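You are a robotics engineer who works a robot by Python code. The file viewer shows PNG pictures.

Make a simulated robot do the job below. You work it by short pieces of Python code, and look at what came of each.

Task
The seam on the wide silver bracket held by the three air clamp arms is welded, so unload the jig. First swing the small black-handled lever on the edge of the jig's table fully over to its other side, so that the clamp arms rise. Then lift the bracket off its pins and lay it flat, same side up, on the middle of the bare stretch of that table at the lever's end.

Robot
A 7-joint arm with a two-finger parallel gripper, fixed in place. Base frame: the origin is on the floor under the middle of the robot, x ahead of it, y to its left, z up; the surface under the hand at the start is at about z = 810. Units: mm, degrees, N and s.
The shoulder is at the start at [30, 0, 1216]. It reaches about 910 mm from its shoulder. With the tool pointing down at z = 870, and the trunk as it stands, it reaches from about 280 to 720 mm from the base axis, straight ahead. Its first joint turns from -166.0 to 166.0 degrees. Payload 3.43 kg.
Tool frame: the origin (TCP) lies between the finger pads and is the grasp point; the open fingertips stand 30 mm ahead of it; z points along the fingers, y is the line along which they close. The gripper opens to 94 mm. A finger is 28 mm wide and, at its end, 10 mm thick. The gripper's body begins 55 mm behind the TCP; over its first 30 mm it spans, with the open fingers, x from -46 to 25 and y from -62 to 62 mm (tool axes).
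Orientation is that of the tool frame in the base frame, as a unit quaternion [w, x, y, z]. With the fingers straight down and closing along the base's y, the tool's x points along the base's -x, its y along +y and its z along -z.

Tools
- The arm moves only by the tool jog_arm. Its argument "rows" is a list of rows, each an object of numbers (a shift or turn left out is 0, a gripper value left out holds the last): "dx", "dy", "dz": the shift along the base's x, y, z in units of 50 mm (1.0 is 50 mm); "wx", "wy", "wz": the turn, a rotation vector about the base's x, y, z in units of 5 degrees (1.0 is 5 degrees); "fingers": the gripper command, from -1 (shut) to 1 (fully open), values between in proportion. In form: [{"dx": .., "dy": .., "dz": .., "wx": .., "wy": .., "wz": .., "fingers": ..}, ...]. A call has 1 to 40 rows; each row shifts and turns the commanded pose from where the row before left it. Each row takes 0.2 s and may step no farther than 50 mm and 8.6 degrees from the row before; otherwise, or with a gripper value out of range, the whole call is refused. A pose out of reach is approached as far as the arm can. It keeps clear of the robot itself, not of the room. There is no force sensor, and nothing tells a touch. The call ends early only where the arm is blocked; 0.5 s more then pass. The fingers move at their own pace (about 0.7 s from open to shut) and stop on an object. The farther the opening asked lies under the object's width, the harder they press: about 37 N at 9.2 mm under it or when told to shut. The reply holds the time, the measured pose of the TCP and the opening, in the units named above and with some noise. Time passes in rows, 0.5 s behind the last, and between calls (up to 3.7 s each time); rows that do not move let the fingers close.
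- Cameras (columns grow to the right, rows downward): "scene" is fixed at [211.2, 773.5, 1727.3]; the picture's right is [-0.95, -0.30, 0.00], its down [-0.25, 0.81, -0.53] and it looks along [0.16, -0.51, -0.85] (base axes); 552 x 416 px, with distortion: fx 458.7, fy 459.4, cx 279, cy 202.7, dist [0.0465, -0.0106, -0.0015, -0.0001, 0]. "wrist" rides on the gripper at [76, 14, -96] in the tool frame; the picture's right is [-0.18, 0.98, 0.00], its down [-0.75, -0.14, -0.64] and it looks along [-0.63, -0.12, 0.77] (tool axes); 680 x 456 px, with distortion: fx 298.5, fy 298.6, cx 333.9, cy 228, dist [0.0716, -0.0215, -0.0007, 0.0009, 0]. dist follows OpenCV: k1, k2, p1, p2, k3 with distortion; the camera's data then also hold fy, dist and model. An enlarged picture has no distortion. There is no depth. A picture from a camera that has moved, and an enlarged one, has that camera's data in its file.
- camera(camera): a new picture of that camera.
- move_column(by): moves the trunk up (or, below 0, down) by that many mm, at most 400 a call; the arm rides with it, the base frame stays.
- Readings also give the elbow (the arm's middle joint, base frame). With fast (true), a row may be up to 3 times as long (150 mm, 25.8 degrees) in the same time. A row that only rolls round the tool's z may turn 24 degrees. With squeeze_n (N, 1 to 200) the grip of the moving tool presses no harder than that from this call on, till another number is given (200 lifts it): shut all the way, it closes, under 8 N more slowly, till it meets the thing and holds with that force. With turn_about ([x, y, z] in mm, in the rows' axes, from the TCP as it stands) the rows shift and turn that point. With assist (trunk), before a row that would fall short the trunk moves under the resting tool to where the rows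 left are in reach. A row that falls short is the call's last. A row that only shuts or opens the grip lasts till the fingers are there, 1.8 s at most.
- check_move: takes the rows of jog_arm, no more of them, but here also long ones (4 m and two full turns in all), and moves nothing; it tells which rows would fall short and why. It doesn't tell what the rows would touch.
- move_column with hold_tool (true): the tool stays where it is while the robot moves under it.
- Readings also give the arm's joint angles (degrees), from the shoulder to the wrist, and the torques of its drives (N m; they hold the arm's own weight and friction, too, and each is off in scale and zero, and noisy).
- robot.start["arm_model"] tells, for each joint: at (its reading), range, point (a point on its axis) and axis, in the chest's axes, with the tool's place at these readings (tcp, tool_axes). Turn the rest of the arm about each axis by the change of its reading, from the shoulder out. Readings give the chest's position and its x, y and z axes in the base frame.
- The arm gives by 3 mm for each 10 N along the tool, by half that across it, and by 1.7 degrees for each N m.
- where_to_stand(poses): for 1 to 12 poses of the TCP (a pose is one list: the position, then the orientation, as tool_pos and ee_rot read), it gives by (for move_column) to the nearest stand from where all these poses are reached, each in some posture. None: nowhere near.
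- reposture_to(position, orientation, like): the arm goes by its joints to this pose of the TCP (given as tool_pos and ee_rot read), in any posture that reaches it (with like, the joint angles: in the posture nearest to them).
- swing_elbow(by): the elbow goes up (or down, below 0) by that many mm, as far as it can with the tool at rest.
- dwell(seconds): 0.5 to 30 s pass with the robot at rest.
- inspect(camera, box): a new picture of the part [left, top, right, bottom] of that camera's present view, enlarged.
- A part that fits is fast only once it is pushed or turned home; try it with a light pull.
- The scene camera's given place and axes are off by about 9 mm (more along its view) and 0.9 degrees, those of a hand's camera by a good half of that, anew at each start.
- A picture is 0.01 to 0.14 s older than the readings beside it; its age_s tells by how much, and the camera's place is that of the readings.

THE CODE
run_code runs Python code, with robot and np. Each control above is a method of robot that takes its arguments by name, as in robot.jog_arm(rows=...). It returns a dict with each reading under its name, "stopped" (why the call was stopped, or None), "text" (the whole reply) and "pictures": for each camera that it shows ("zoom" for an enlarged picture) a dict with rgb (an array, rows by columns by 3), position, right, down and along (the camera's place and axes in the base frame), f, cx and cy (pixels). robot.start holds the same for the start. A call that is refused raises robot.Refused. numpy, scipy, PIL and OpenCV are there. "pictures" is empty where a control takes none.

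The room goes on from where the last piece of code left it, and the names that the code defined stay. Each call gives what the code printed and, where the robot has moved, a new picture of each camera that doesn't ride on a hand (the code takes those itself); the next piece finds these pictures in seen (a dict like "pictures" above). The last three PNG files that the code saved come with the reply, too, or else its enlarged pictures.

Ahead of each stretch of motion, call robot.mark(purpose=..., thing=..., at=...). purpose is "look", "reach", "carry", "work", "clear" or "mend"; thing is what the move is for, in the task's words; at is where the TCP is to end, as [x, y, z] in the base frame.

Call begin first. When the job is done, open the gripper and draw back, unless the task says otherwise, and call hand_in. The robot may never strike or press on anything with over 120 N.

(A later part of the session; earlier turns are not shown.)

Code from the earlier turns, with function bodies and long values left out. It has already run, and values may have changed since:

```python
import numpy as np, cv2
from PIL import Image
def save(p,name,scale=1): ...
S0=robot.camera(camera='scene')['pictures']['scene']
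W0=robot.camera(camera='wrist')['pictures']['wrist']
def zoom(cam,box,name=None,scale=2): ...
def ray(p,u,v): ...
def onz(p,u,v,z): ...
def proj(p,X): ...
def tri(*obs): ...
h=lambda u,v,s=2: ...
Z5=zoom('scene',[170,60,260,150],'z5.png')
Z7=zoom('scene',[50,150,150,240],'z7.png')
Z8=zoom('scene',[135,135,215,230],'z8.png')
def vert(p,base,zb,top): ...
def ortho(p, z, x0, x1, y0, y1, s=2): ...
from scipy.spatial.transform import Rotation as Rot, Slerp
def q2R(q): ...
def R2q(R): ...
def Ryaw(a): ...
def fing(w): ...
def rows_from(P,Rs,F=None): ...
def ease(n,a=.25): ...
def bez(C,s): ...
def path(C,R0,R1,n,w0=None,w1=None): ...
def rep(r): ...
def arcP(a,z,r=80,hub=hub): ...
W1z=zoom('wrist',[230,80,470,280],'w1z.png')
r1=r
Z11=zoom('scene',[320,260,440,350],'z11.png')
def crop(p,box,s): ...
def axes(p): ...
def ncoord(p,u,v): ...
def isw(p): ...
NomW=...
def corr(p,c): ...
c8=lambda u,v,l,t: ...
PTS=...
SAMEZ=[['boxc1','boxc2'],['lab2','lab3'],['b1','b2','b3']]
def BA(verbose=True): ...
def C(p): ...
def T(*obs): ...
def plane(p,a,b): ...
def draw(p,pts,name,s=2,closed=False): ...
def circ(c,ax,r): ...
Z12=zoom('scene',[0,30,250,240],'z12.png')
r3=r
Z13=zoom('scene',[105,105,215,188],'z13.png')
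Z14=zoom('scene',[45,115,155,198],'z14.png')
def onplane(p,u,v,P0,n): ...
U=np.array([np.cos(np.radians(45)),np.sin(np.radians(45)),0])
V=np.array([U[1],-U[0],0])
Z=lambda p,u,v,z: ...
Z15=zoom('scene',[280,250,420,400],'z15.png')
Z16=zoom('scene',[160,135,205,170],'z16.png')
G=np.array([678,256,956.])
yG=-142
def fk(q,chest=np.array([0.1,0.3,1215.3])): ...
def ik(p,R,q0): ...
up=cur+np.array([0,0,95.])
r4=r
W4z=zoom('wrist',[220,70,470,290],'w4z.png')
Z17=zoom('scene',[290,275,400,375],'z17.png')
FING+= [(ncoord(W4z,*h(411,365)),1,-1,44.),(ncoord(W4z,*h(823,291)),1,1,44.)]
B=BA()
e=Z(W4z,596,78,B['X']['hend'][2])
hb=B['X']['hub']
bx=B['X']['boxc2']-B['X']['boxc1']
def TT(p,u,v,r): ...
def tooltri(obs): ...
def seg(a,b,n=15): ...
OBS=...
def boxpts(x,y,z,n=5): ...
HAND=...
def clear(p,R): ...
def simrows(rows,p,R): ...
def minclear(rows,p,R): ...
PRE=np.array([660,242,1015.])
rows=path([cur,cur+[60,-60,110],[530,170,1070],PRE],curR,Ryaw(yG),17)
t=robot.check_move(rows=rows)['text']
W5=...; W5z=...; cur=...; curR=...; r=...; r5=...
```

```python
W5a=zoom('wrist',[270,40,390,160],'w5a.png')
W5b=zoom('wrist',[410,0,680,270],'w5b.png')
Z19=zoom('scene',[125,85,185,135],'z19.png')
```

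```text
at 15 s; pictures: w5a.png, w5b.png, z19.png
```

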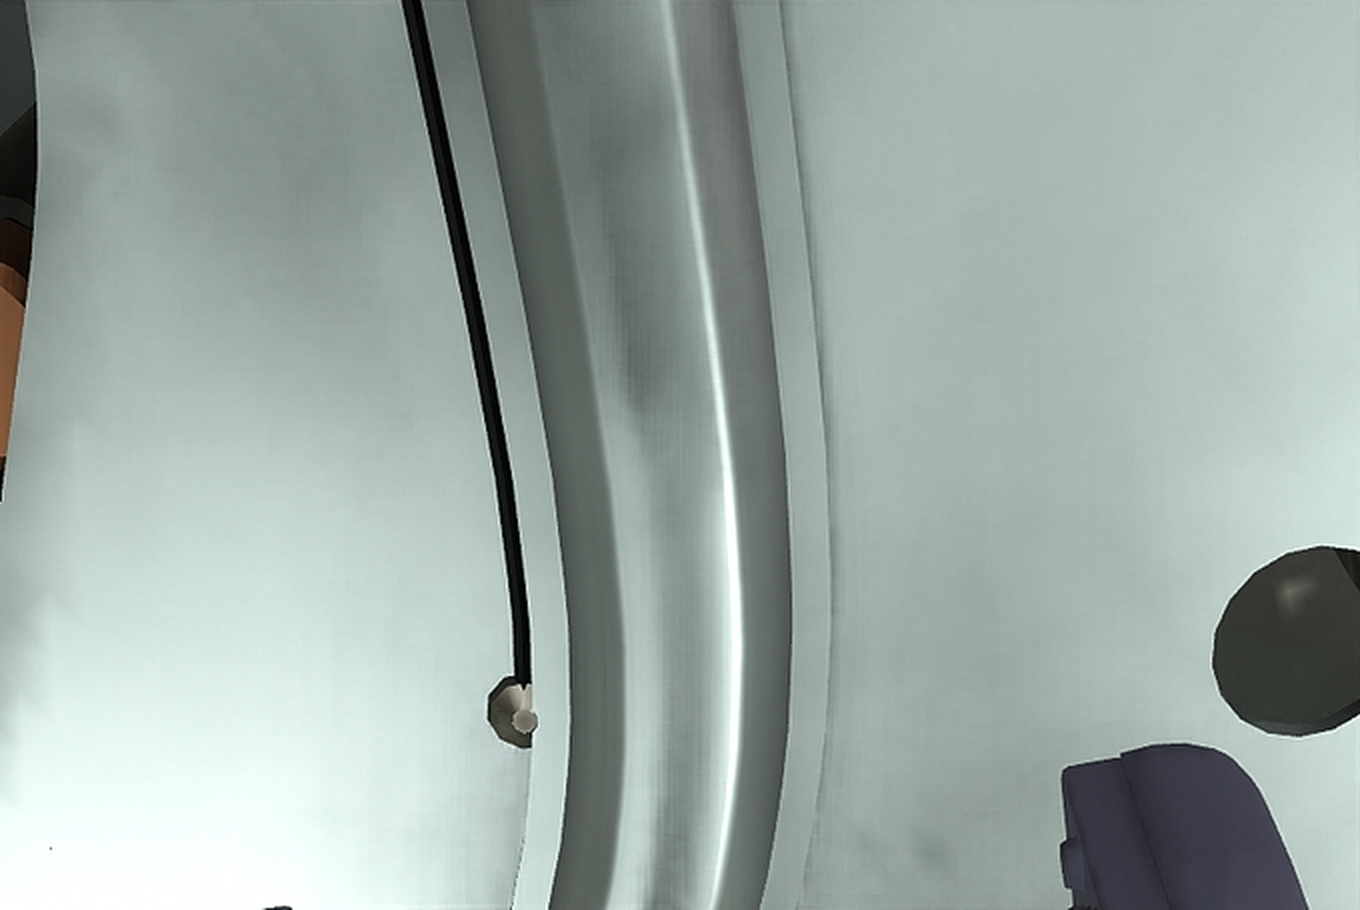

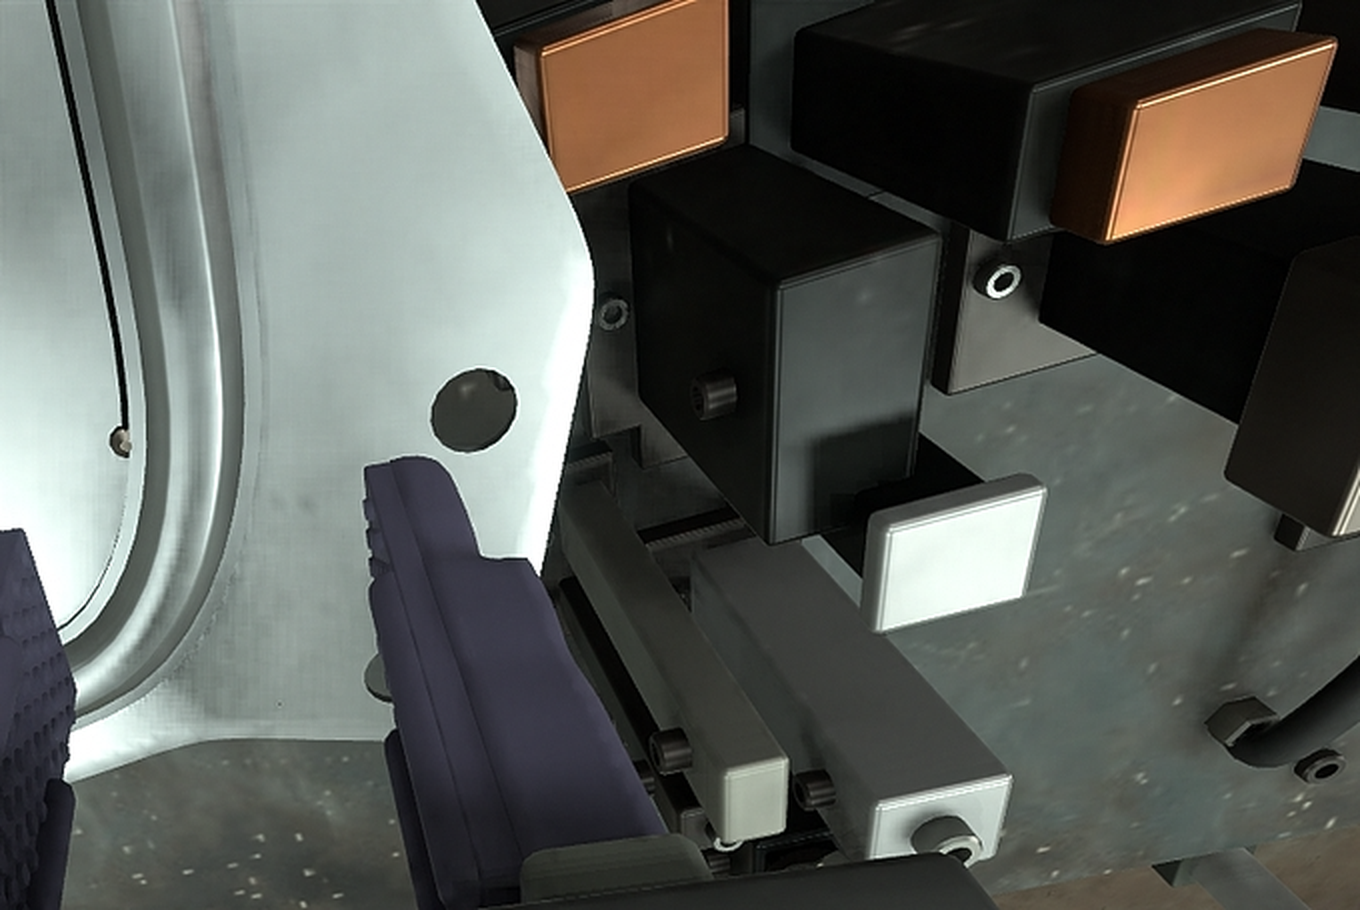

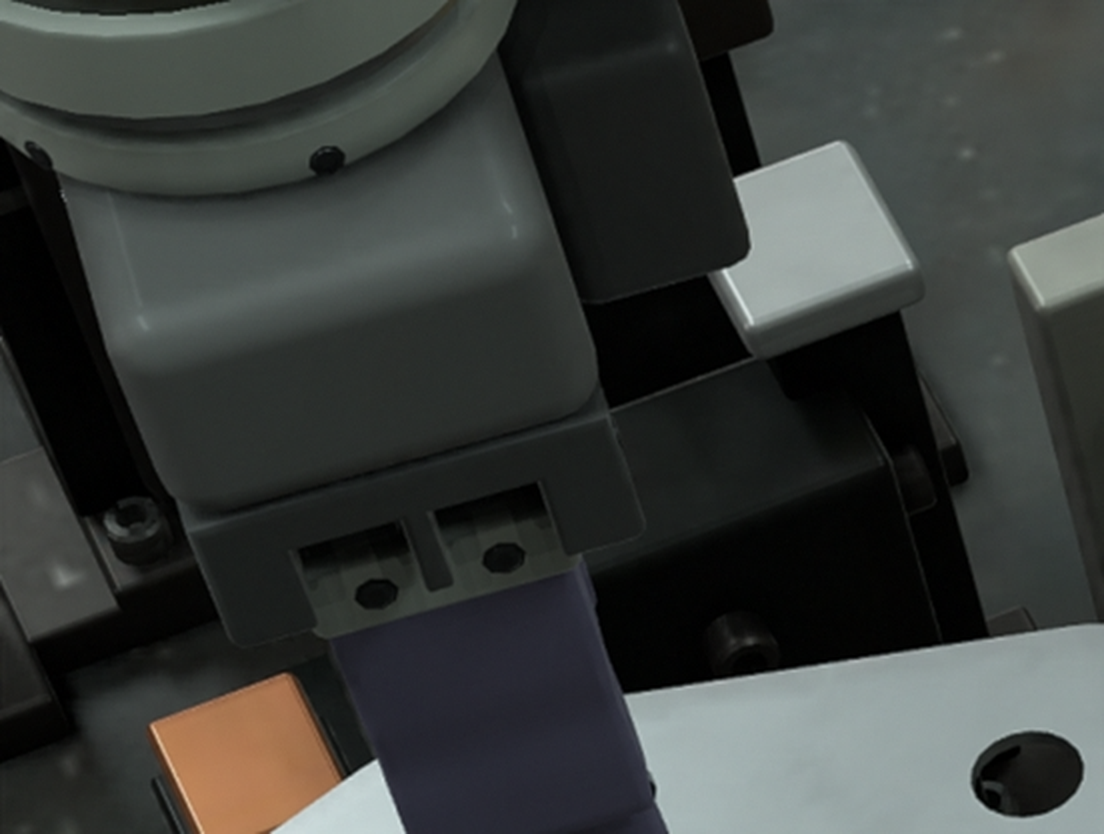

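```python
PTS.update({
 'hole2':[(Z13,531,281),(W5z,942,302)],
 'tack':[(Z16,59,444),(W5a,525,720)],
 'cA':[(Z8,481,467),(W5z,66,365)],'cB':[(Z8,444,386),(W5z,192,320)],'cC':[(Z8,518,355),(W5z,256,422)],'cD':[(Z8,561,432),(W5z,132,460)],
 'cbase':[(Z8,541,762),(W5z,148,150)],
 'c2a':[(Z13,295,320),(W5b,541,52)],'c2b':[(Z13,343,206),(W5b,727,140)],
 'wA':[(Z5,108,417),(W5b,886,525)],'wB':[(Z5,70,342),(W5b,1045,488)],'wC':[(Z5,158,312),(W5b,1025,597)],'wD':[(Z5,197,378),(W5b,878,630)],
 'gA':[(Z5,271,402),(W5b,727,771)],'gC':[(Z5,328,344),(W5b,783,830)],
 'kA':[(Z13,479,165),(W5b,778,288)],
 'bolt5':[(Z13,470,34),(W5b,1002,281)],'tbolt':[(Z12,913,91),(W5b,1323,767)],'wbolt':[(Z5,369,222),(W5b,958,849)],
})
SAMEZ+=[['cA','cB','cC','cD'],['c2a','c2b'],['wA','wB','wC','wD'],['gA','gC']]
B=BA()
def ortho0(p,z,x0,x1,y0,y1,s=1):
    xs=np.arange(x1,x0,-1/s); ys=np.arange(y1,y0,-1/s)
    X,Y=np.meshgrid(xs,ys,indexing='ij')
    uv=proj(p,np.stack([X.ravel(),Y.ravel(),np.full(X.size,z)],1))
    return cv2.remap(p['rgb'],uv[:,0].reshape(X.shape).astype('f4'),uv[:,1].reshape(X.shape).astype('f4'),cv2.INTER_CUBIC)
def hp(im):
    g=im.astype('f4').mean(2); return cv2.GaussianBlur(g,(0,0),1.2)-cv2.GaussianBlur(g,(0,0),5)
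def sweep(pa,pb,reg,zs=np.arange(796,818,1.)):
    sc=[]
    for z in zs:
        a=hp(ortho0(C(pa),z,*reg));b=hp(ortho0(C(pb),z,*reg)); sc.append((a*b).sum()/np.sqrt((a*a).sum()*(b*b).sum()))
    i=int(np.argmax(sc)); return zs[i],round(float(sc[i]),2)
ZT=zoom('scene',[110,170,330,340])
ZT2=zoom('scene',[170,110,320,230])
print(sweep(ZT,W5,(430,580,390,470)),sweep(ZT2,W5,(380,480,90,170)),sweep(ZT2,W0,(380,480,90,170)),sweep(ZT,W0,(300,400,180,280)))
```

```text
cost 14.909609023527015 cs [-1.87  0.24 -7.34  0.09  0.15 -0.63] cw [-0.4   3.44  1.77 -0.21 -0.18 -0.07] f [13.72  0.7  30.17]
maxres 1.2623001171775579
hub [199.  425.  780.1] [0.8 0.9 1.9]
hend [ 97.8 452.4 787.8] [1.  1.1 4.1]
boxc1 [149.8 407.6 762.9] [0.7 0.9 2. ]
boxc2 [216.6 473.9 762.9] [0.9 0.8 2. ]
lab1 [210.9 473.2 726.5] [0.8 0.8 2.2]
lab2 [210.8 473.  748.2] [0.8 0.8 2.1]
lab3 [150.8 412.9 748.3] [0.7 0.9 2.1]
tcorner [115.4 298.4 808.7] [1.6 4.1 4.7]
estopb [ 72.1 120.4 260.9] [ 3.5 17.3 38.8]
tiltdown [159.9 173.5 865. ] [2.7 6.9 4. ]
ribc [571.7 245.5 929.3] [1.1 1.  2. ]
plc [559.8  13.5 819.1] [1.7 2.  3.3]
b1 [590.4  33.1 825. ] [1.5 1.7 2.7]
b2 [615.7  96.5 825. ] [1.5 1.5 2.7]
b3 [636.9 114.1 825. ] [1.6 1.5 2.7]
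blk [577.    8.7 908.5] [1.7 1.8 2.6]
sets [614.4  30.9 938.5] [1.7 1.6 2.4]
estop [278.6  51.9 883.4] [ 1.7  4.1 11.2]
lab4 [150.5 413.  726.5] [0.8 1.  2.2]
hole2 [684.5 199.1 927.8] [0.9 1.  1.9]
tack [650.4 252.7 929.9] [0.8 0.8 1.7]
cA [603.2 330.5 925.7] [0.9 0.8 1.6]
cB [621.8 312.2 925.8] [0.8 0.8 1.6]
cC [607.9 297.6 925.8] [0.9 0.8 1.6]
cD [589.  316.4 925.7] [0.9 0.8 1.6]
cbase [601.4 352.2 819.1] [0.8 0.9 1.8]
c2a [732.9 222.  924.6] [0.9 1.  2. ]
c2b [737.3 188.4 924.7] [0.9 1.1 2. ]
wA [702.4 111.4 925.5] [1.  1.3 1.9]
wB [722.   90.5 925.6] [1.  1.4 1.9]
wC [704.5  72.7 925.8] [1.  1.5 1.9]
wD [684.8  92.8 925.7] [1.  1.4 1.9]
gA [650.9 114.3 948.6] [0.9 1.2 1.8]
gC [644.4  91.5 948.8] [0.9 1.3 1.8]
kA [724.8 153.  905.4] [1.  1.3 2.3]
bolt5 [745.  116.  905.2] [1.1 1.7 2.5]
tbolt [ 693.9 -222.6  810.2] [1.5 4.3 3.7]
wbolt [655.   42.7 942.1] [1.  1.5 2. ]
(np.float64(810.0), 0.93) (np.float64(809.0), 0.67) (np.float64(808.0), 0.92) (np.float64(808.0), 0.23)
at 15 s; pictures: 066_zoom.png, 067_zoom.png
```

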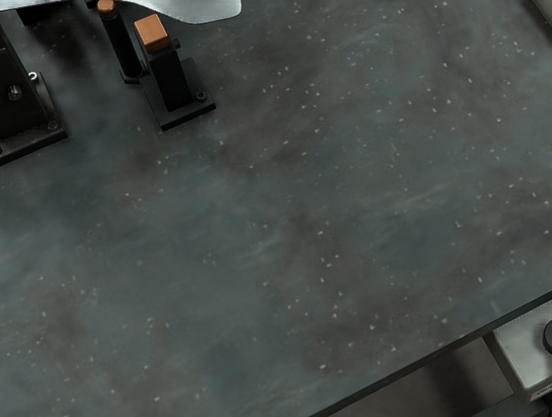

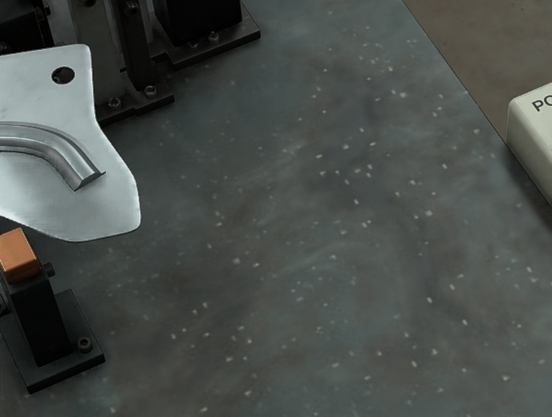

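```python
Lf=np.array([Z(W5a,u,v,929.3) for u,v in [(469,0),(520,270),(552,470),(569,620)]])
Rt=np.array([Z(W5a,u,v,929.3) for u,v in [(735,0),(765,250),(784,440),(792,600)]])
print(Lf,Rt)
print('far',Z(W5b,92,0,929.3),Z(W5b,202,0,929.3))
a=Z(Z16,660,707,929.3);b=Z(Z16,875,578,929.3);t_=(b-a)/np.linalg.norm(b-a);n_=np.cross(t_,[0,0,1])
for u,v in [(688,688),(718,638),(760,605),(803,587),(845,591),(875,578),(877,587)]:
    X=onplane(Z16,u,v,a,n_);print(round((X-a)@t_,1),round(X[2],1))
def outline():
    A=[Z(Z14,u,v,928) for u,v in [(130,522),(150,507),(415,448),(540,420),(635,400),(680,375)]]
    A+=[Z(Z13,u,v,928) for u,v in [(425,243),(450,234),(845,177),(866,187),(884,395),(900,425),(985,550),(1003,585),(1014,690),(1005,708),(830,747),(795,744),(570,660),(370,637)]]
    A+=[Z(Z14,u,v,928) for u,v in [(598,596),(352,642),(228,656),(205,645)]]
    return np.array(A)
OUT=outline(); m=cv2.moments(OUT[:,:2].astype('f4')); COM=np.array([m['m10']/m['m00'],m['m01']/m['m00']]); print(m['m00'],COM)
print(cv2.minAreaRect(OUT[:,:2].astype('f4')))
im=ortho(C(W5),928.5,580,760,150,340,5); Image.fromarray(im).save('o5.png')
```

```text
[[694.5 276.8 929.3]
 [680.7 266.9 929.3]
 [669.1 258.9 929.3]
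 [659.2 252.9 929.3]] [[702.7 260.8 929.3]
 [690.  251.7 929.3]
 [679.1 244.3 929.3]
 [668.7 237.9 929.3]]
far [708.3 284.3 929.3] [715.5 270.3 929.3]
3.1 929.6
7.2 933.7
11.9 934.7
16.4 933.7
20.3 930.0
23.4 929.3
23.4 928.0
27106.240682372358 [678.6 262.6]
((708.7721557617188, 281.890625), (313.68328857421875, 159.70797729492188), 27.60422134399414)
at 15 s; pictures: o5.png
```

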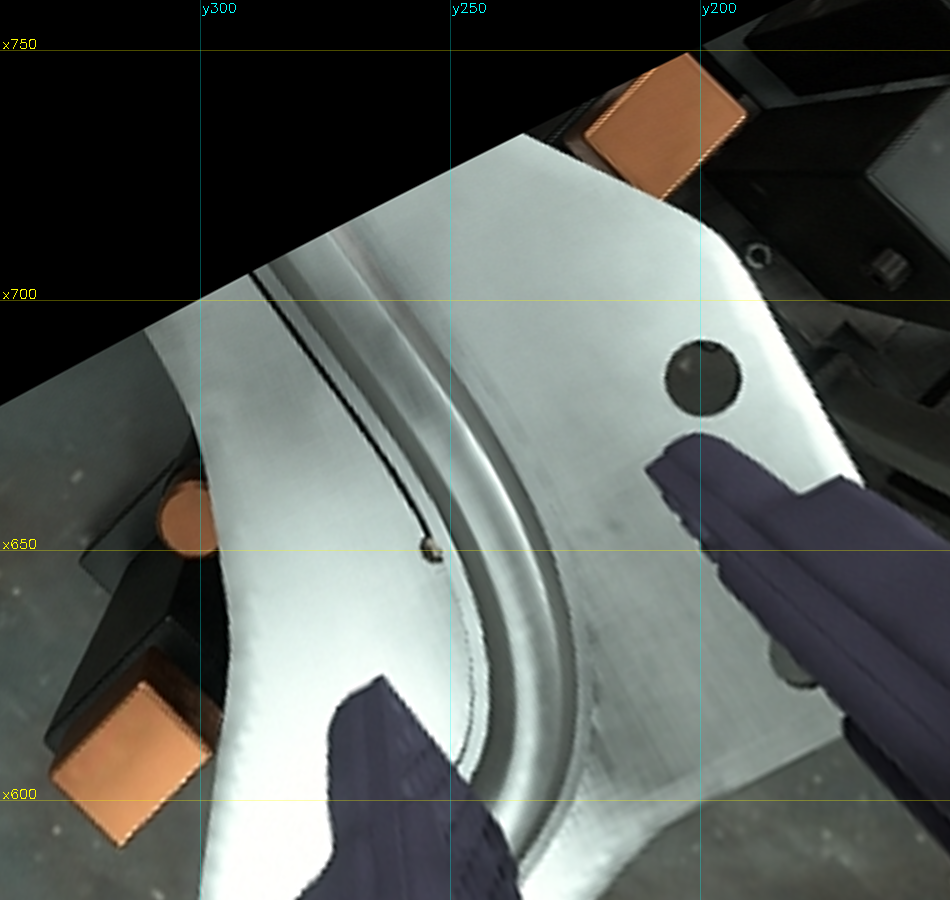

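```python
post1=Z(Z13,460,672,925.7); post2=Z(Z13,118,322,925.7); blk3=Z(Z12,572,284,925.7)
a1p=onplane(Z14,500,660,post1,V); a1t=onplane(Z14,440,203,post1,V); a1pad=onplane(Z14,645,235,post1,V); a1s=onplane(Z14,500,258,post1,V)
a2p=onplane(Z14,205,275,post2,V); a2t=onplane(Z12,290,220,post2,V); a2e=onplane(Z12,345,198,post2,V); a2pad=onplane(Z12,355,299,post2,V); a2eb=onplane(Z12,322,310,post2,V)
print(post1,post2,'\n',a1p,a1t,a1pad,'\n',a2p,a2t,a2e,a2pad,a2eb)
OBS={'arm1':(seg(a1p,a1t,25),15),'pad1':(seg(a1s,a1pad),10),'arm2':(seg(a2p,a2t,25),15),'ext2':(np.vstack([seg(a2e,a2t),seg(a2e+U*12,a2eb)]),15),'pad2':(seg(a2pad,a2pad+U*30),10),
     'tw1':(seg(a1p*[1,1,0]+[0,0,820],a1p),35),'tw2':(seg(a2p*[1,1,0]+[0,0,820],a2p),35),'grey':(seg([647,103,820],[647,103,940]),15)}
def cyl(r,z0,z1): 
    t=np.linspace(0,2*np.pi,36); return np.array([[r*np.cos(a),r*np.sin(a),z] for a in t for z in np.linspace(z0,z1,6)])
HAND=np.vstack([boxpts((-46,25),(-62,62),(-108,-55),9),boxpts((66,102),(-2,32),(-124,-88)),seg([25,5,-130],[85,15,-115]),boxpts((-95,-10),(-45,90),(-190,-85),7),cyl(45,-170,-108),cyl(62,-260,-170),boxpts((-14,14),(-68,68),(-55,0)),boxpts((-14,14),(-57,57),(0,30))])
# plate edges near the grip from the wrist picture (sub-pixel)
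def edgepts(p,rows_,c0,c1,z):
    g=p['rgb'].astype('f4').mean(2); out=[]
    for v in rows_:
        a,b=c0(v),c1(v); d=np.abs(np.diff(g[v,a:b])); i=int(np.argmax(d)); w=d[max(i-1,0):i+2]; u=a+.5+(np.arange(max(i-1,0),max(i-1,0)+len(w))*w).sum()/w.sum()
        out.append(onz(C(p),u,v,z))
    return np.array(out)
EL=edgepts(W5,range(1,70,6),lambda v:228,lambda v:256,928); ER=edgepts(W5,range(1,70,6),lambda v:int(405+v*.42),lambda v:int(421+v*.42),928)
print(EL[:,:2].T,'\n',ER[:,:2].T)
def Rtool(az,tilt): return Ryaw(az-180)*Rot.from_euler('y',tilt,degrees=True)
print(Rtool(43,20).as_matrix().round(2))
for tilt in (15,20,25,30):
    R=Rtool(43,tilt); M=np.array([705.5,270,927.]); tcp=M-R.apply([-14,0,24])
    print(tilt,tcp,clear(tcp,R),ik(tcp,R,np.array(r5['joint angles'])))
```

```text
[653.7 302.  925.7] [770.4 235.2 925.7] 
 [730.  378.4 965.8] [ 707.2  355.5 1088.9] [ 686.1  334.5 1063.1] 
 [841.4 306.1 964.3] [ 799.7  264.4 1101.1] [ 780.1  244.9 1102.9] [ 792.6  257.3 1042.1] [ 804.5  269.3 1042.6]
[[693.8 691.8 689.8 687.8 685.6 683.5 681.2 678.9 676.5 673.8 671.1 668.3]
 [311.2 310.2 308.9 307.8 306.6 305.4 304.3 303.2 302.  301.2 300.4 299.6]] 
 [[733.2 731.9 730.7 729.3 728.  726.6 725.2 723.8 722.3 720.8 719.3 717.6]
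 [234.8 232.3 229.6 227.  224.1 221.4 218.5 215.5 212.6 209.4 206.3 203.2]]
[[ 0.7  0.7  0.2]
 [ 0.6 -0.7  0.2]
 [ 0.3  0.  -0.9]]
15 [710.8 275.  953.8] {'arm1': 44, 'pad1': 15, 'arm2': 21, 'ext2': 21, 'pad2': 30, 'tw1': 29, 'tw2': 61, 'grey': 73} (array([-25.9,  78.5, -18.4,  36.8,  28.6,  53.7, 146.5]), np.float64(2.025430332089803e-05))
20 [709.1 273.4 954.3] {'arm1': 45, 'pad1': 26, 'arm2': 21, 'ext2': 21, 'pad2': 33, 'tw1': 29, 'tw2': 61, 'grey': 61} (array([-25.5,  73.7, -14.9,  47.7,  30.9,  43.6, 140.8]), np.float64(7.176388683313968e-05))
25 [707.4 271.7 954.7] {'arm1': 45, 'pad1': 36, 'arm2': 24, 'ext2': 22, 'pad2': 38, 'tw1': 29, 'tw2': 62, 'grey': 49} (array([-23.5,  70.3,  -9.8,  55.7,  32.7,  34.6, 135. ]), np.float64(0.00011499096726943177))
30 [705.6 270.1 954.8] {'arm1': 47, 'pad1': 45, 'arm2': 30, 'ext2': 23, 'pad2': 44, 'tw1': 30, 'tw2': 62, 'grey': 38} (array([-19.5,  67.8,  -2.2,  62.1,  32.8,  25.9, 129.5]), np.float64(0.00015933494435718128))
at 15 s; pictures: none, as the robot has not moved
```

```python
AZ=43.; TILT=22.
RG=Rtool(AZ,TILT); M=np.array([704.8,269.5,926.9]); CT=np.array([-14,0,23.5])
G=M-RG.apply(CT); PG=G+np.array([-2,-2,21.])
rows=path([cur,(cur+PG)/2+[4,3,8],PG],curR,RG,7,44,94)
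print(G,PG,minclear(rows,cur,curR),[round(float((R.apply(HAND)+p)[:,2].min())) for p,R in simrows(rows,cur,curR)])
t=robot.check_move(rows=rows+rows_from([PG,G],[RG,RG]))['text']; print(t)
if 'every row' in t:
    robot.mark(purpose='reach',thing='wide silver bracket',at=G.tolist())
    r=robot.jog_arm(rows=rows); rep(r); r6=r
    cur=PG.copy(); curR=RG
    print((q2R(r['ee_rot'])*RG.inv()).as_rotvec(degrees=True))
    W6=robot.camera(camera='wrist')['pictures']['wrist']; save(W6,'w6.png',2)
    W6z=zoom('wrist',[170,100,510,320],'w6z.png')
    Z20=zoom('scene',[50,40,220,200],'z20.png')
```

```text
[707.9 272.3 953.9] [705.9 270.3 974.9] {'arm1': 45, 'pad1': 24, 'arm2': 22, 'ext2': 22, 'pad2': 43, 'tw1': 32, 'tw2': 65, 'grey': 72} [983, 977, 970, 963, 954, 946, 942]
every row is in reach
{'stopped': None, 'time': 16.8, 'tool_pos': [706.2, 269.5, 975.9], 'ee_rot': [-0.071, 0.914, 0.359, 0.177], 'width': 93.9, 'joint angles': [-25.2, 69.3, -13.9, 53.5, 32.4, 41.0, 138.0], 'joint torques': [-0.7, -33.97, -1.14, -9.64, 0.27, -0.41, 0.01], 'elbow': [351.4, 142.3, 1310.2]}
[ 0.1  0.1 -0.1]
at 17 s; pictures: scene, w6.png, w6z.png, z20.png
```

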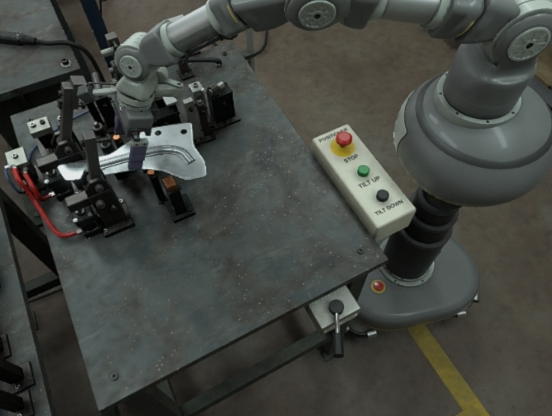

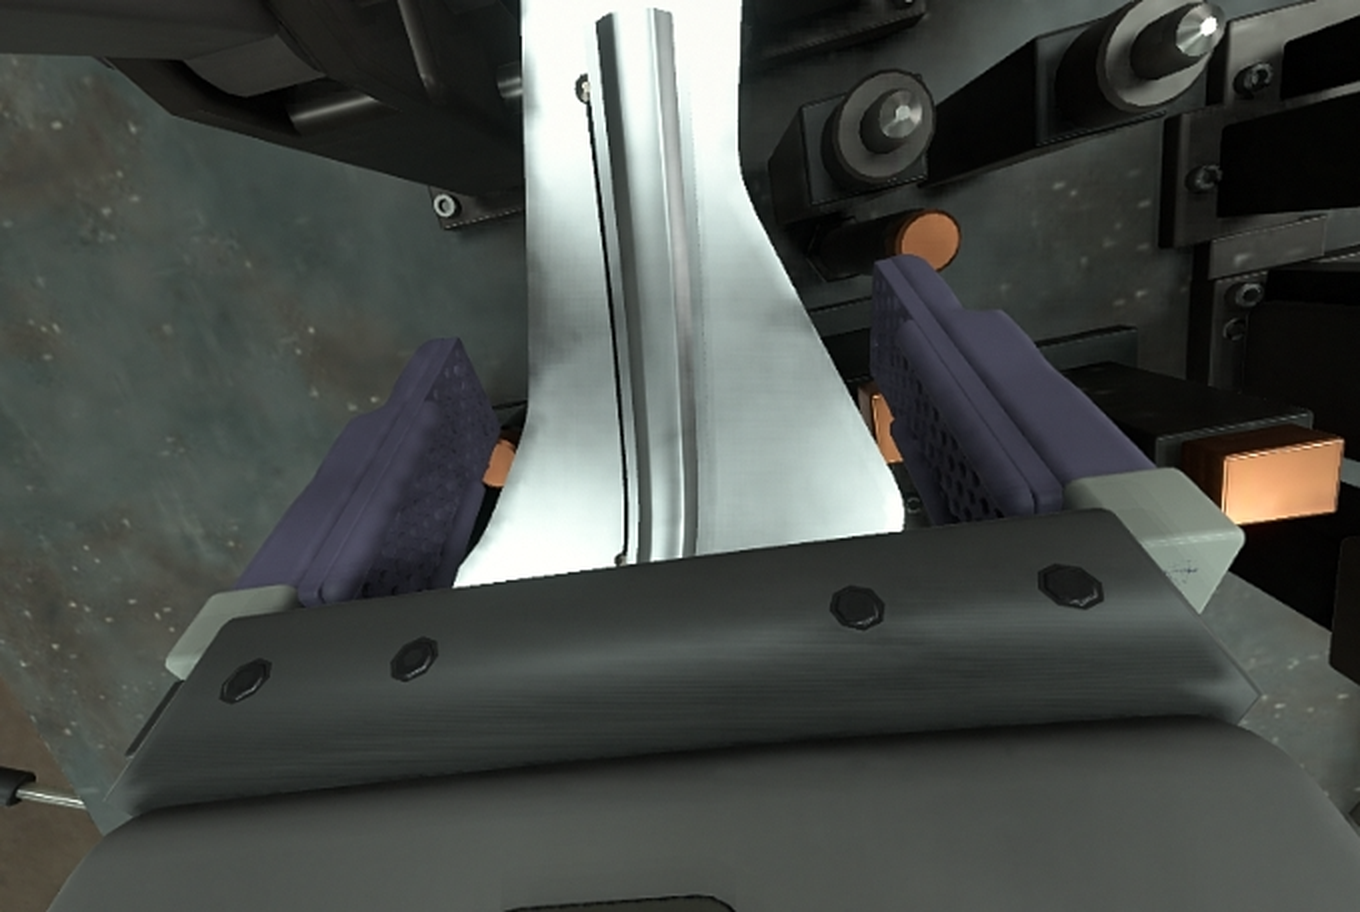

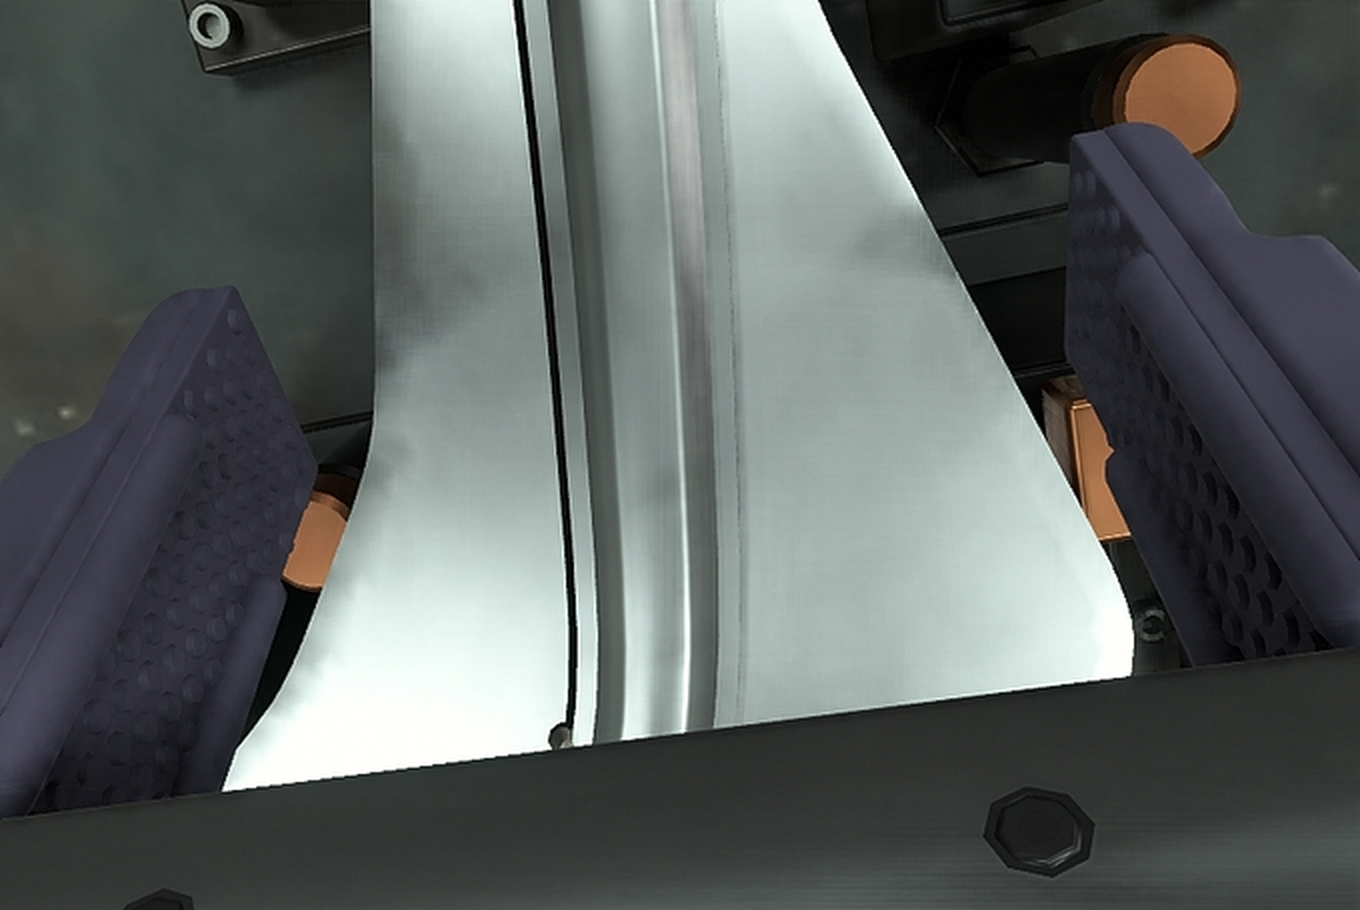

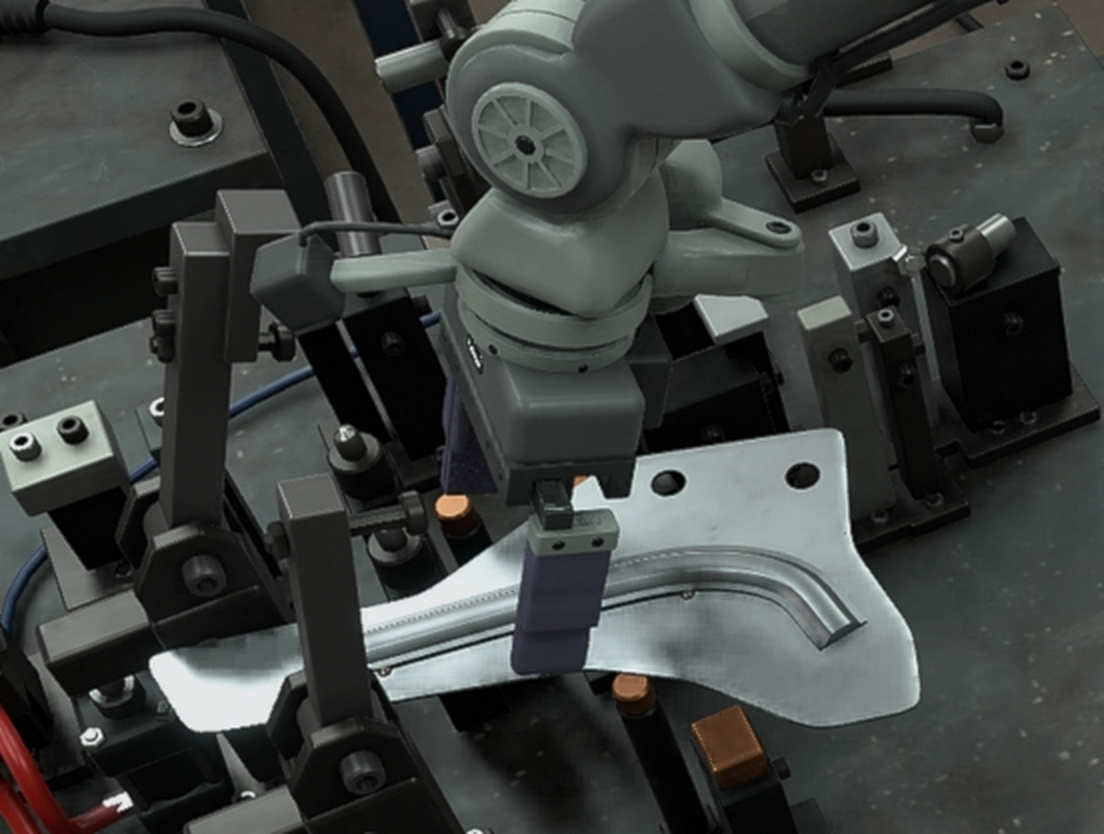

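```python
W6a=zoom('wrist',[230,0,490,175],'w6a.png')
PTS['tack'].append((W6z,563,738))
PTS['post2']=[(Z13,118,322),(W6z,1179,97)]
PTS['c2a'].append((W6z,1072,403))
PTS['tack2']=[(Z14,582,538),(W6,585,90)]
PTS['pin2']=[(Z14,503,78),(W6,1207,26)]
PTS['b3a']=[(Z12,565,308),(W6,1225,460)]
PTS['twb']=[(Z7,741,468),(W6z,209,25)]
B=BA(False); print(B['cs'],B['cw'],{k:B['X'][k] for k in ('tack','tack2','post2','c2a','hole2','cA','pin2','b3a','twb')})
print(B['ck'])
ztop=B['X']['hole2'][2]
# edges from the enlarged picture
g=W6z['rgb'].astype('f4').mean(2)
def scan(v,u0,step):
    u=u0
    while g[v,u]>110: u+=step
    return u-step*.5
ELp=[(scan(v,215,-1),v) for v in range(130,275,12)]
ERp=[(scan(v,int(400+(v-100)*.45),1),v) for v in range(110,250,12)]
EL=np.array([onz(C(W6z),u,v,ztop) for u,v in ELp]); ER=np.array([onz(C(W6z),u,v,ztop) for u,v in ERp])
# tool pose that belongs to this picture
Ac=axes(C(W6z)); An=axes(corr(NomW,B['cw'])); Rt6=Rot.from_matrix(Ac.T@An); pt6=C(W6z)['position']-Rt6.apply(corr(NomW,B['cw'])['position'])
print('tool',pt6,(Rt6*RG.inv()).as_rotvec(degrees=True))
Gact=pt6+(G-PG)
for E in (EL,ER): print(Rt6.inv().apply(E-Gact).T)
im=ortho(C(W6),ztop,640,830,170,380,5); Image.fromarray(im).save('o6.png')
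```

```text
[-1.5  0.9 -8.8  0.   0.2 -0.6] [-0.2  3.8  0.9 -0.2 -0.1 -0.1] {'tack': array([650.8, 253.2, 930.2]), 'tack2': array([753.5, 326.8, 930.6]), 'post2': array([772.1, 235.8, 925.4]), 'c2a': array([733.6, 222.1, 925.2]), 'hole2': array([685. , 199.4, 928.5]), 'cA': array([603.6, 331.1, 926.2]), 'pin2': array([828.1, 221.1, 939.9]), 'b3a': array([769.9, 134.8, 924.7]), 'twb': array([704.2, 364.3, 881.8])}
{(np.float64(47.2), np.float64(484.5), np.float64(1002.3)): array([-0. ,  0.2,  0. ,  0. , -0. ,  0. ]), (np.float64(176.1), np.float64(585.9), np.float64(991.4)): array([-0.2,  0. ,  0.1,  0. ,  0. , -0. ]), (np.float64(267.3), np.float64(143.1), np.float64(1237.6)): array([ 0. , -0.1, -0. , -0. , -0. , -0. ]), (np.float64(729.7), np.float64(276.5), np.float64(1112.9)): array([-0.2, -0.6, -0.5, -0. , -0. , -0. ]), (np.float64(742.7), np.float64(282.3), np.float64(1094.5)): array([ 0.1,  0.6,  0.2,  0. ,  0. , -0. ])}
tool [707.2 269.  976.7] [ 0.   0.1 -0.1]
[[  6.8   3.9   0.9  -2.   -4.4  -7.1 -10.  -13.1 -16.3 -19.4 -22.5 -25.6
  -28.8]
 [-31.  -31.7 -32.5 -33.2 -38.7 -41.5 -43.8 -44.9 -46.4 -48.1 -50.2 -52.3
  -54.7]
 [ 32.2  31.   29.8  28.6  27.7  26.6  25.4  24.2  22.9  21.7  20.4  19.1
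   17.9]]
[[  1.4  -1.7  -4.9  -8.  -11.2 -14.4 -17.7 -21.  -24.3 -27.7 -31.1 -34.6]
 [ 35.6  36.8  38.3  39.5  40.8  42.3  43.6  44.9  46.5  47.8  49.4  50.8]
 [ 29.9  28.7  27.4  26.1  24.8  23.5  22.2  20.9  19.5  18.2  16.8  15.4]]
at 17 s; pictures: w6a.png, o6.png
```

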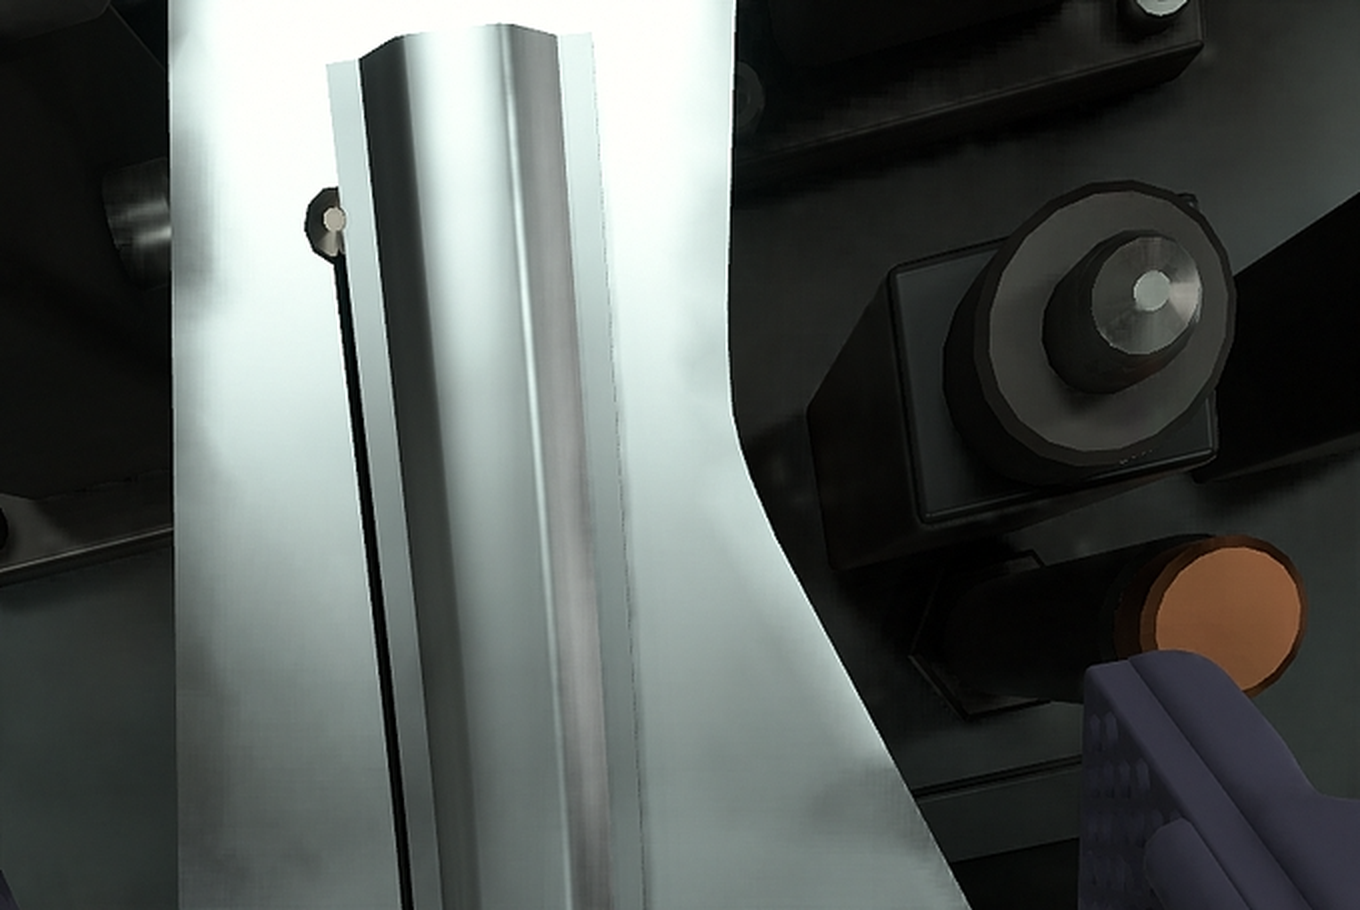

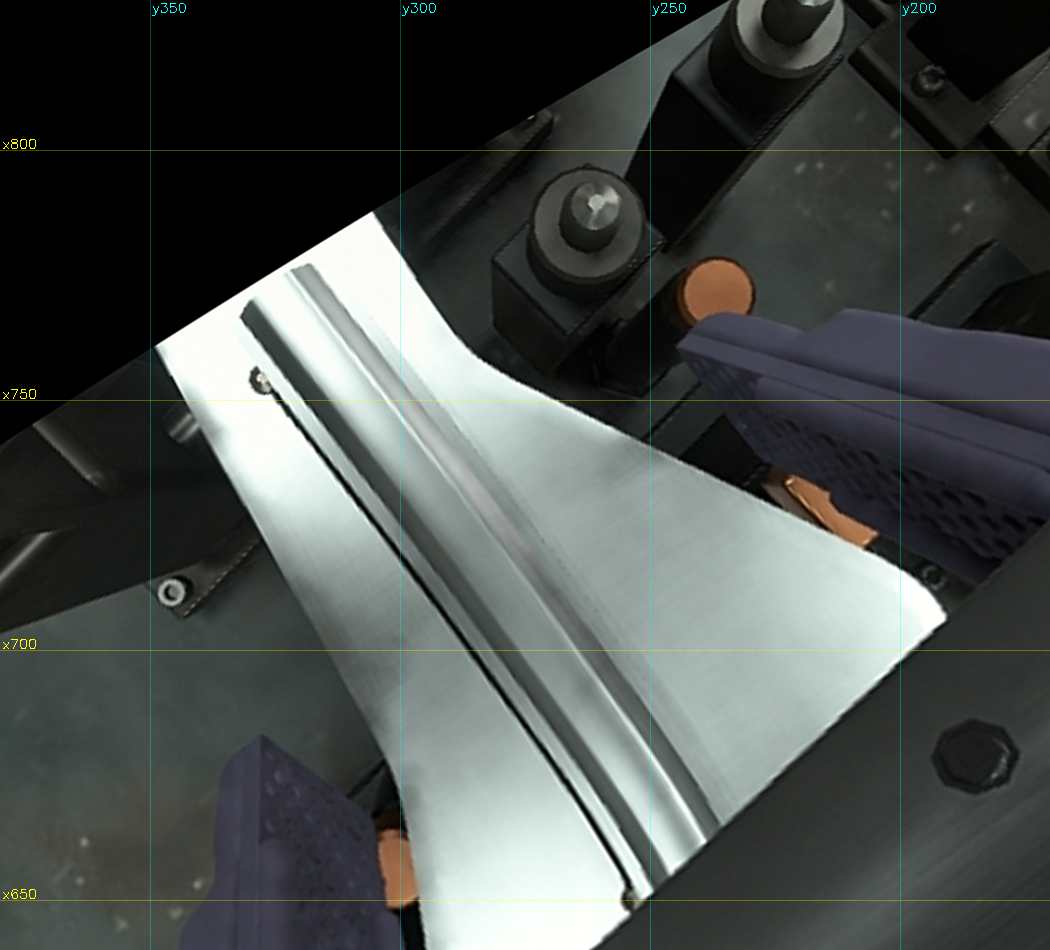

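```python
del PTS['twb']; B=BA(False); ztop=B['X']['hole2'][2]
EL=np.array([onz(C(W6z),u,v,ztop) for u,v in ELp[6:]]); ER=np.array([onz(C(W6z),u,v,ztop) for u,v in ERp])
Ac=axes(C(W6z)); An=axes(corr(NomW,B['cw'])); Rt6=Rot.from_matrix(Ac.T@An); pt6=C(W6z)['position']-Rt6.apply(corr(NomW,B['cw'])['position'])
def at14(dv):
    out=[]
    for E in (EL,ER):
        L=Rt6.inv().apply(E-(pt6+dv))[::-1]; out.append([np.interp(-14,L[:,0],L[:,k]) for k in (1,2)])
    return np.array(out)
dv=G-PG; print(ztop,pt6,at14(dv))
for _ in range(3):
    a=at14(dv); dv=dv+Rt6.apply([0,a[:,0].mean(),a[:,1].mean()-22.4])
print(dv,at14(dv))
G2=cur+dv
rows=path([cur,cur+[dv[0],dv[1],-4],G2],curR,curR,4)
robot.mark(purpose='reach',thing='wide silver bracket',at=G2.tolist())
r=robot.jog_arm(rows=rows,squeeze_n=200); rep(r); r7=r; cur=G2.copy(); print(cur)
W7=robot.camera(camera='wrist')['pictures']['wrist']
W7z=zoom('wrist',[170,100,510,320],'w7z.png')
Z21=zoom('scene',[50,80,220,200],'z21.png')
```

```text
929.0216932225827 [707.1 268.9 976.6] [[-45.2  23.1]
 [ 42.2  23. ]]
[  1.1   3.3 -21.6] [[-43.7  22.5]
 [ 43.7  22.3]]
{'stopped': None, 'time': 18.2, 'tool_pos': [707.7, 274.5, 953.7], 'ee_rot': [-0.071, 0.914, 0.358, 0.177], 'width': 93.9, 'joint angles': [-25.2, 72.1, -13.7, 51.4, 32.7, 40.1, 138.2], 'joint torques': [-0.22, -33.42, -0.99, -9.84, 0.26, -0.48, -0.1], 'elbow': [355.9, 143.5, 1292.3]}
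[707.  273.6 953.3]
at 18 s; pictures: scene, w7z.png, z21.png
```

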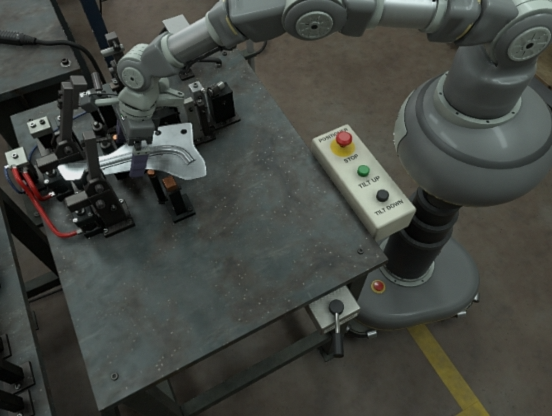

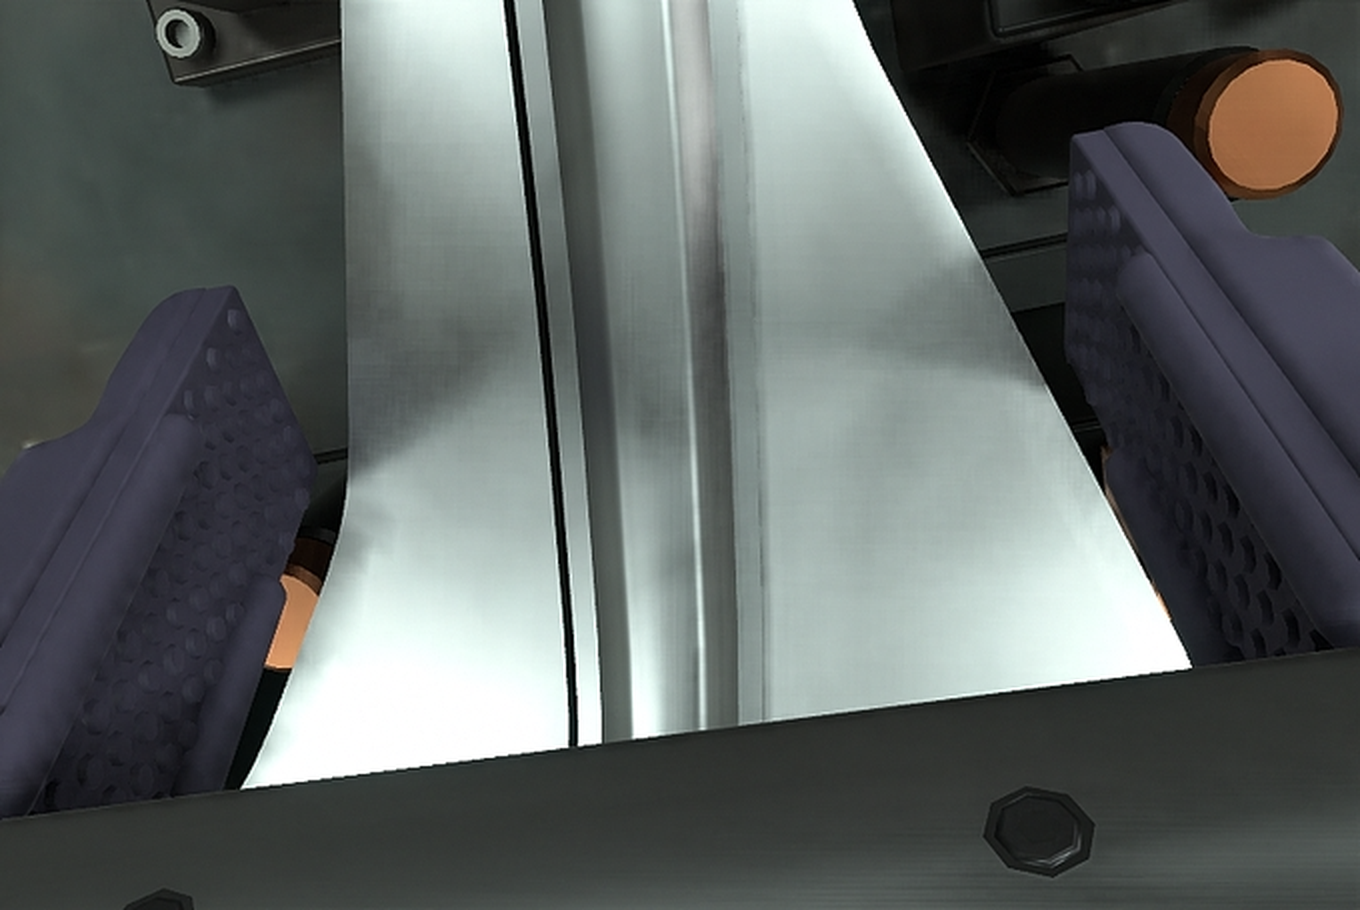

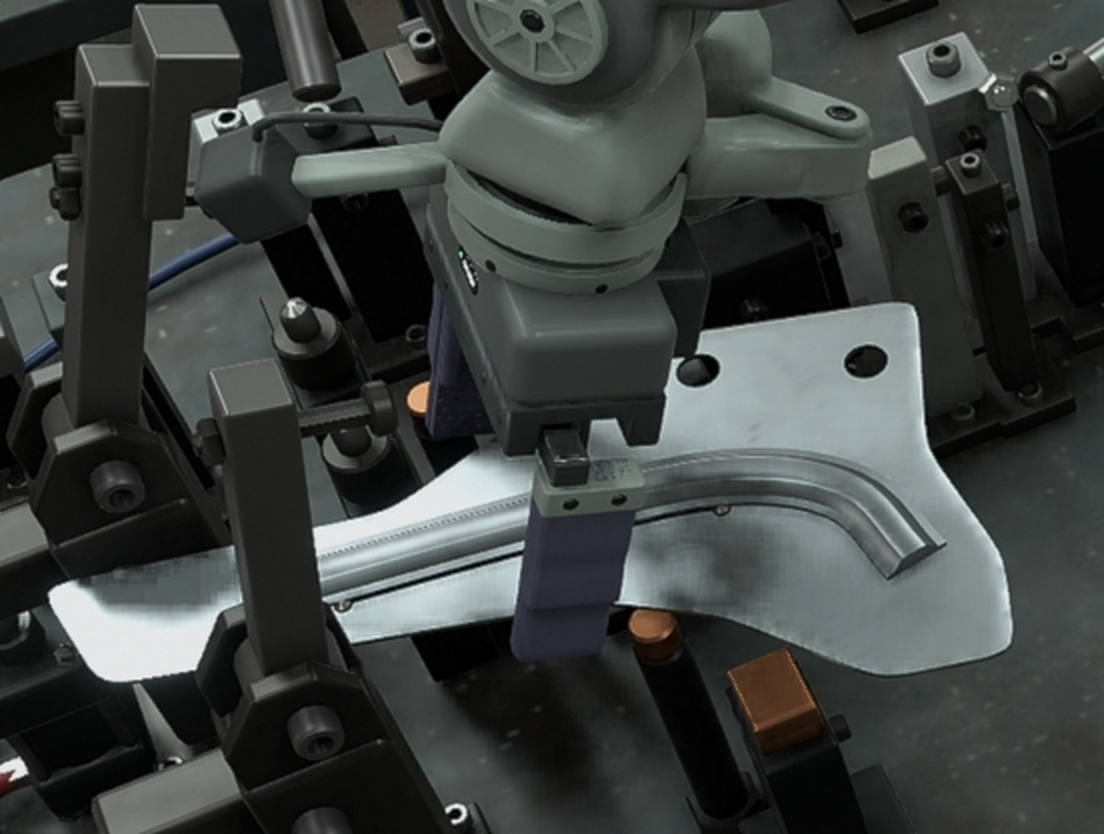

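```python
def toolpose(p):
    q=C(p); N=corr(NomW,B['cw']); R=Rot.from_matrix(axes(q).T@axes(N)); return q['position']-R.apply(N['position']),R
pt7,Rt7=toolpose(W7z)
for pts in ([(349,470),(343,520),(329,575)],[(1043,382),(1080,448),(1110,503)]):
    print(Rt7.inv().apply(np.array([Z(W7z,u,v,ztop) for u,v in pts])-pt7))
o=[]
for pts in ([(329,575),(343,520),(349,470)],[(1110,503),(1080,448),(1043,382)]):
    L=Rt7.inv().apply(np.array([Z(W7z,u,v,ztop) for u,v in pts])-pt7); o.append(np.interp(-14,L[:,0],L[:,1]))
off=float(np.clip(np.mean(o),-2,2)); print(o,off)
d=Rt7.apply([0,off,0])
rows=[dict(dx=float(d[0]/50),dy=float(d[1]/50)),dict(fingers=-1.)]
r=robot.jog_arm(rows=rows); rep(r); r8=r; cur=cur+[d[0],d[1],0]
W8z=zoom('wrist',[170,100,510,320],'w8z.png')
W8=robot.camera(camera='wrist')['pictures']['wrist']
Z22=zoom('scene',[50,80,220,200],'z22.png')
```

```text
[[-10.3 -41.1  23.3]
 [-16.1 -43.5  21. ]
 [-22.6 -47.2  18.4]]
[[-12.3  43.5  22.3]
 [-20.3  47.2  19. ]
 [-27.1  50.2  16.3]]
[np.float64(-42.646385017751946), np.float64(44.271372404207085)] 0.8124936932275695
{'stopped': None, 'time': 19.8, 'tool_pos': [707.9, 274.4, 953.6], 'ee_rot': [-0.069, 0.911, 0.365, 0.178], 'width': 84.8, 'joint angles': [-25.2, 72.1, -13.6, 51.4, 32.5, 40.0, 137.5], 'joint torques': [1.33, -33.36, -1.96, -9.85, 0.3, -0.34, 0.3], 'elbow': [355.9, 143.5, 1292.3]}
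at 20 s; pictures: scene, w8z.png, z22.png
```

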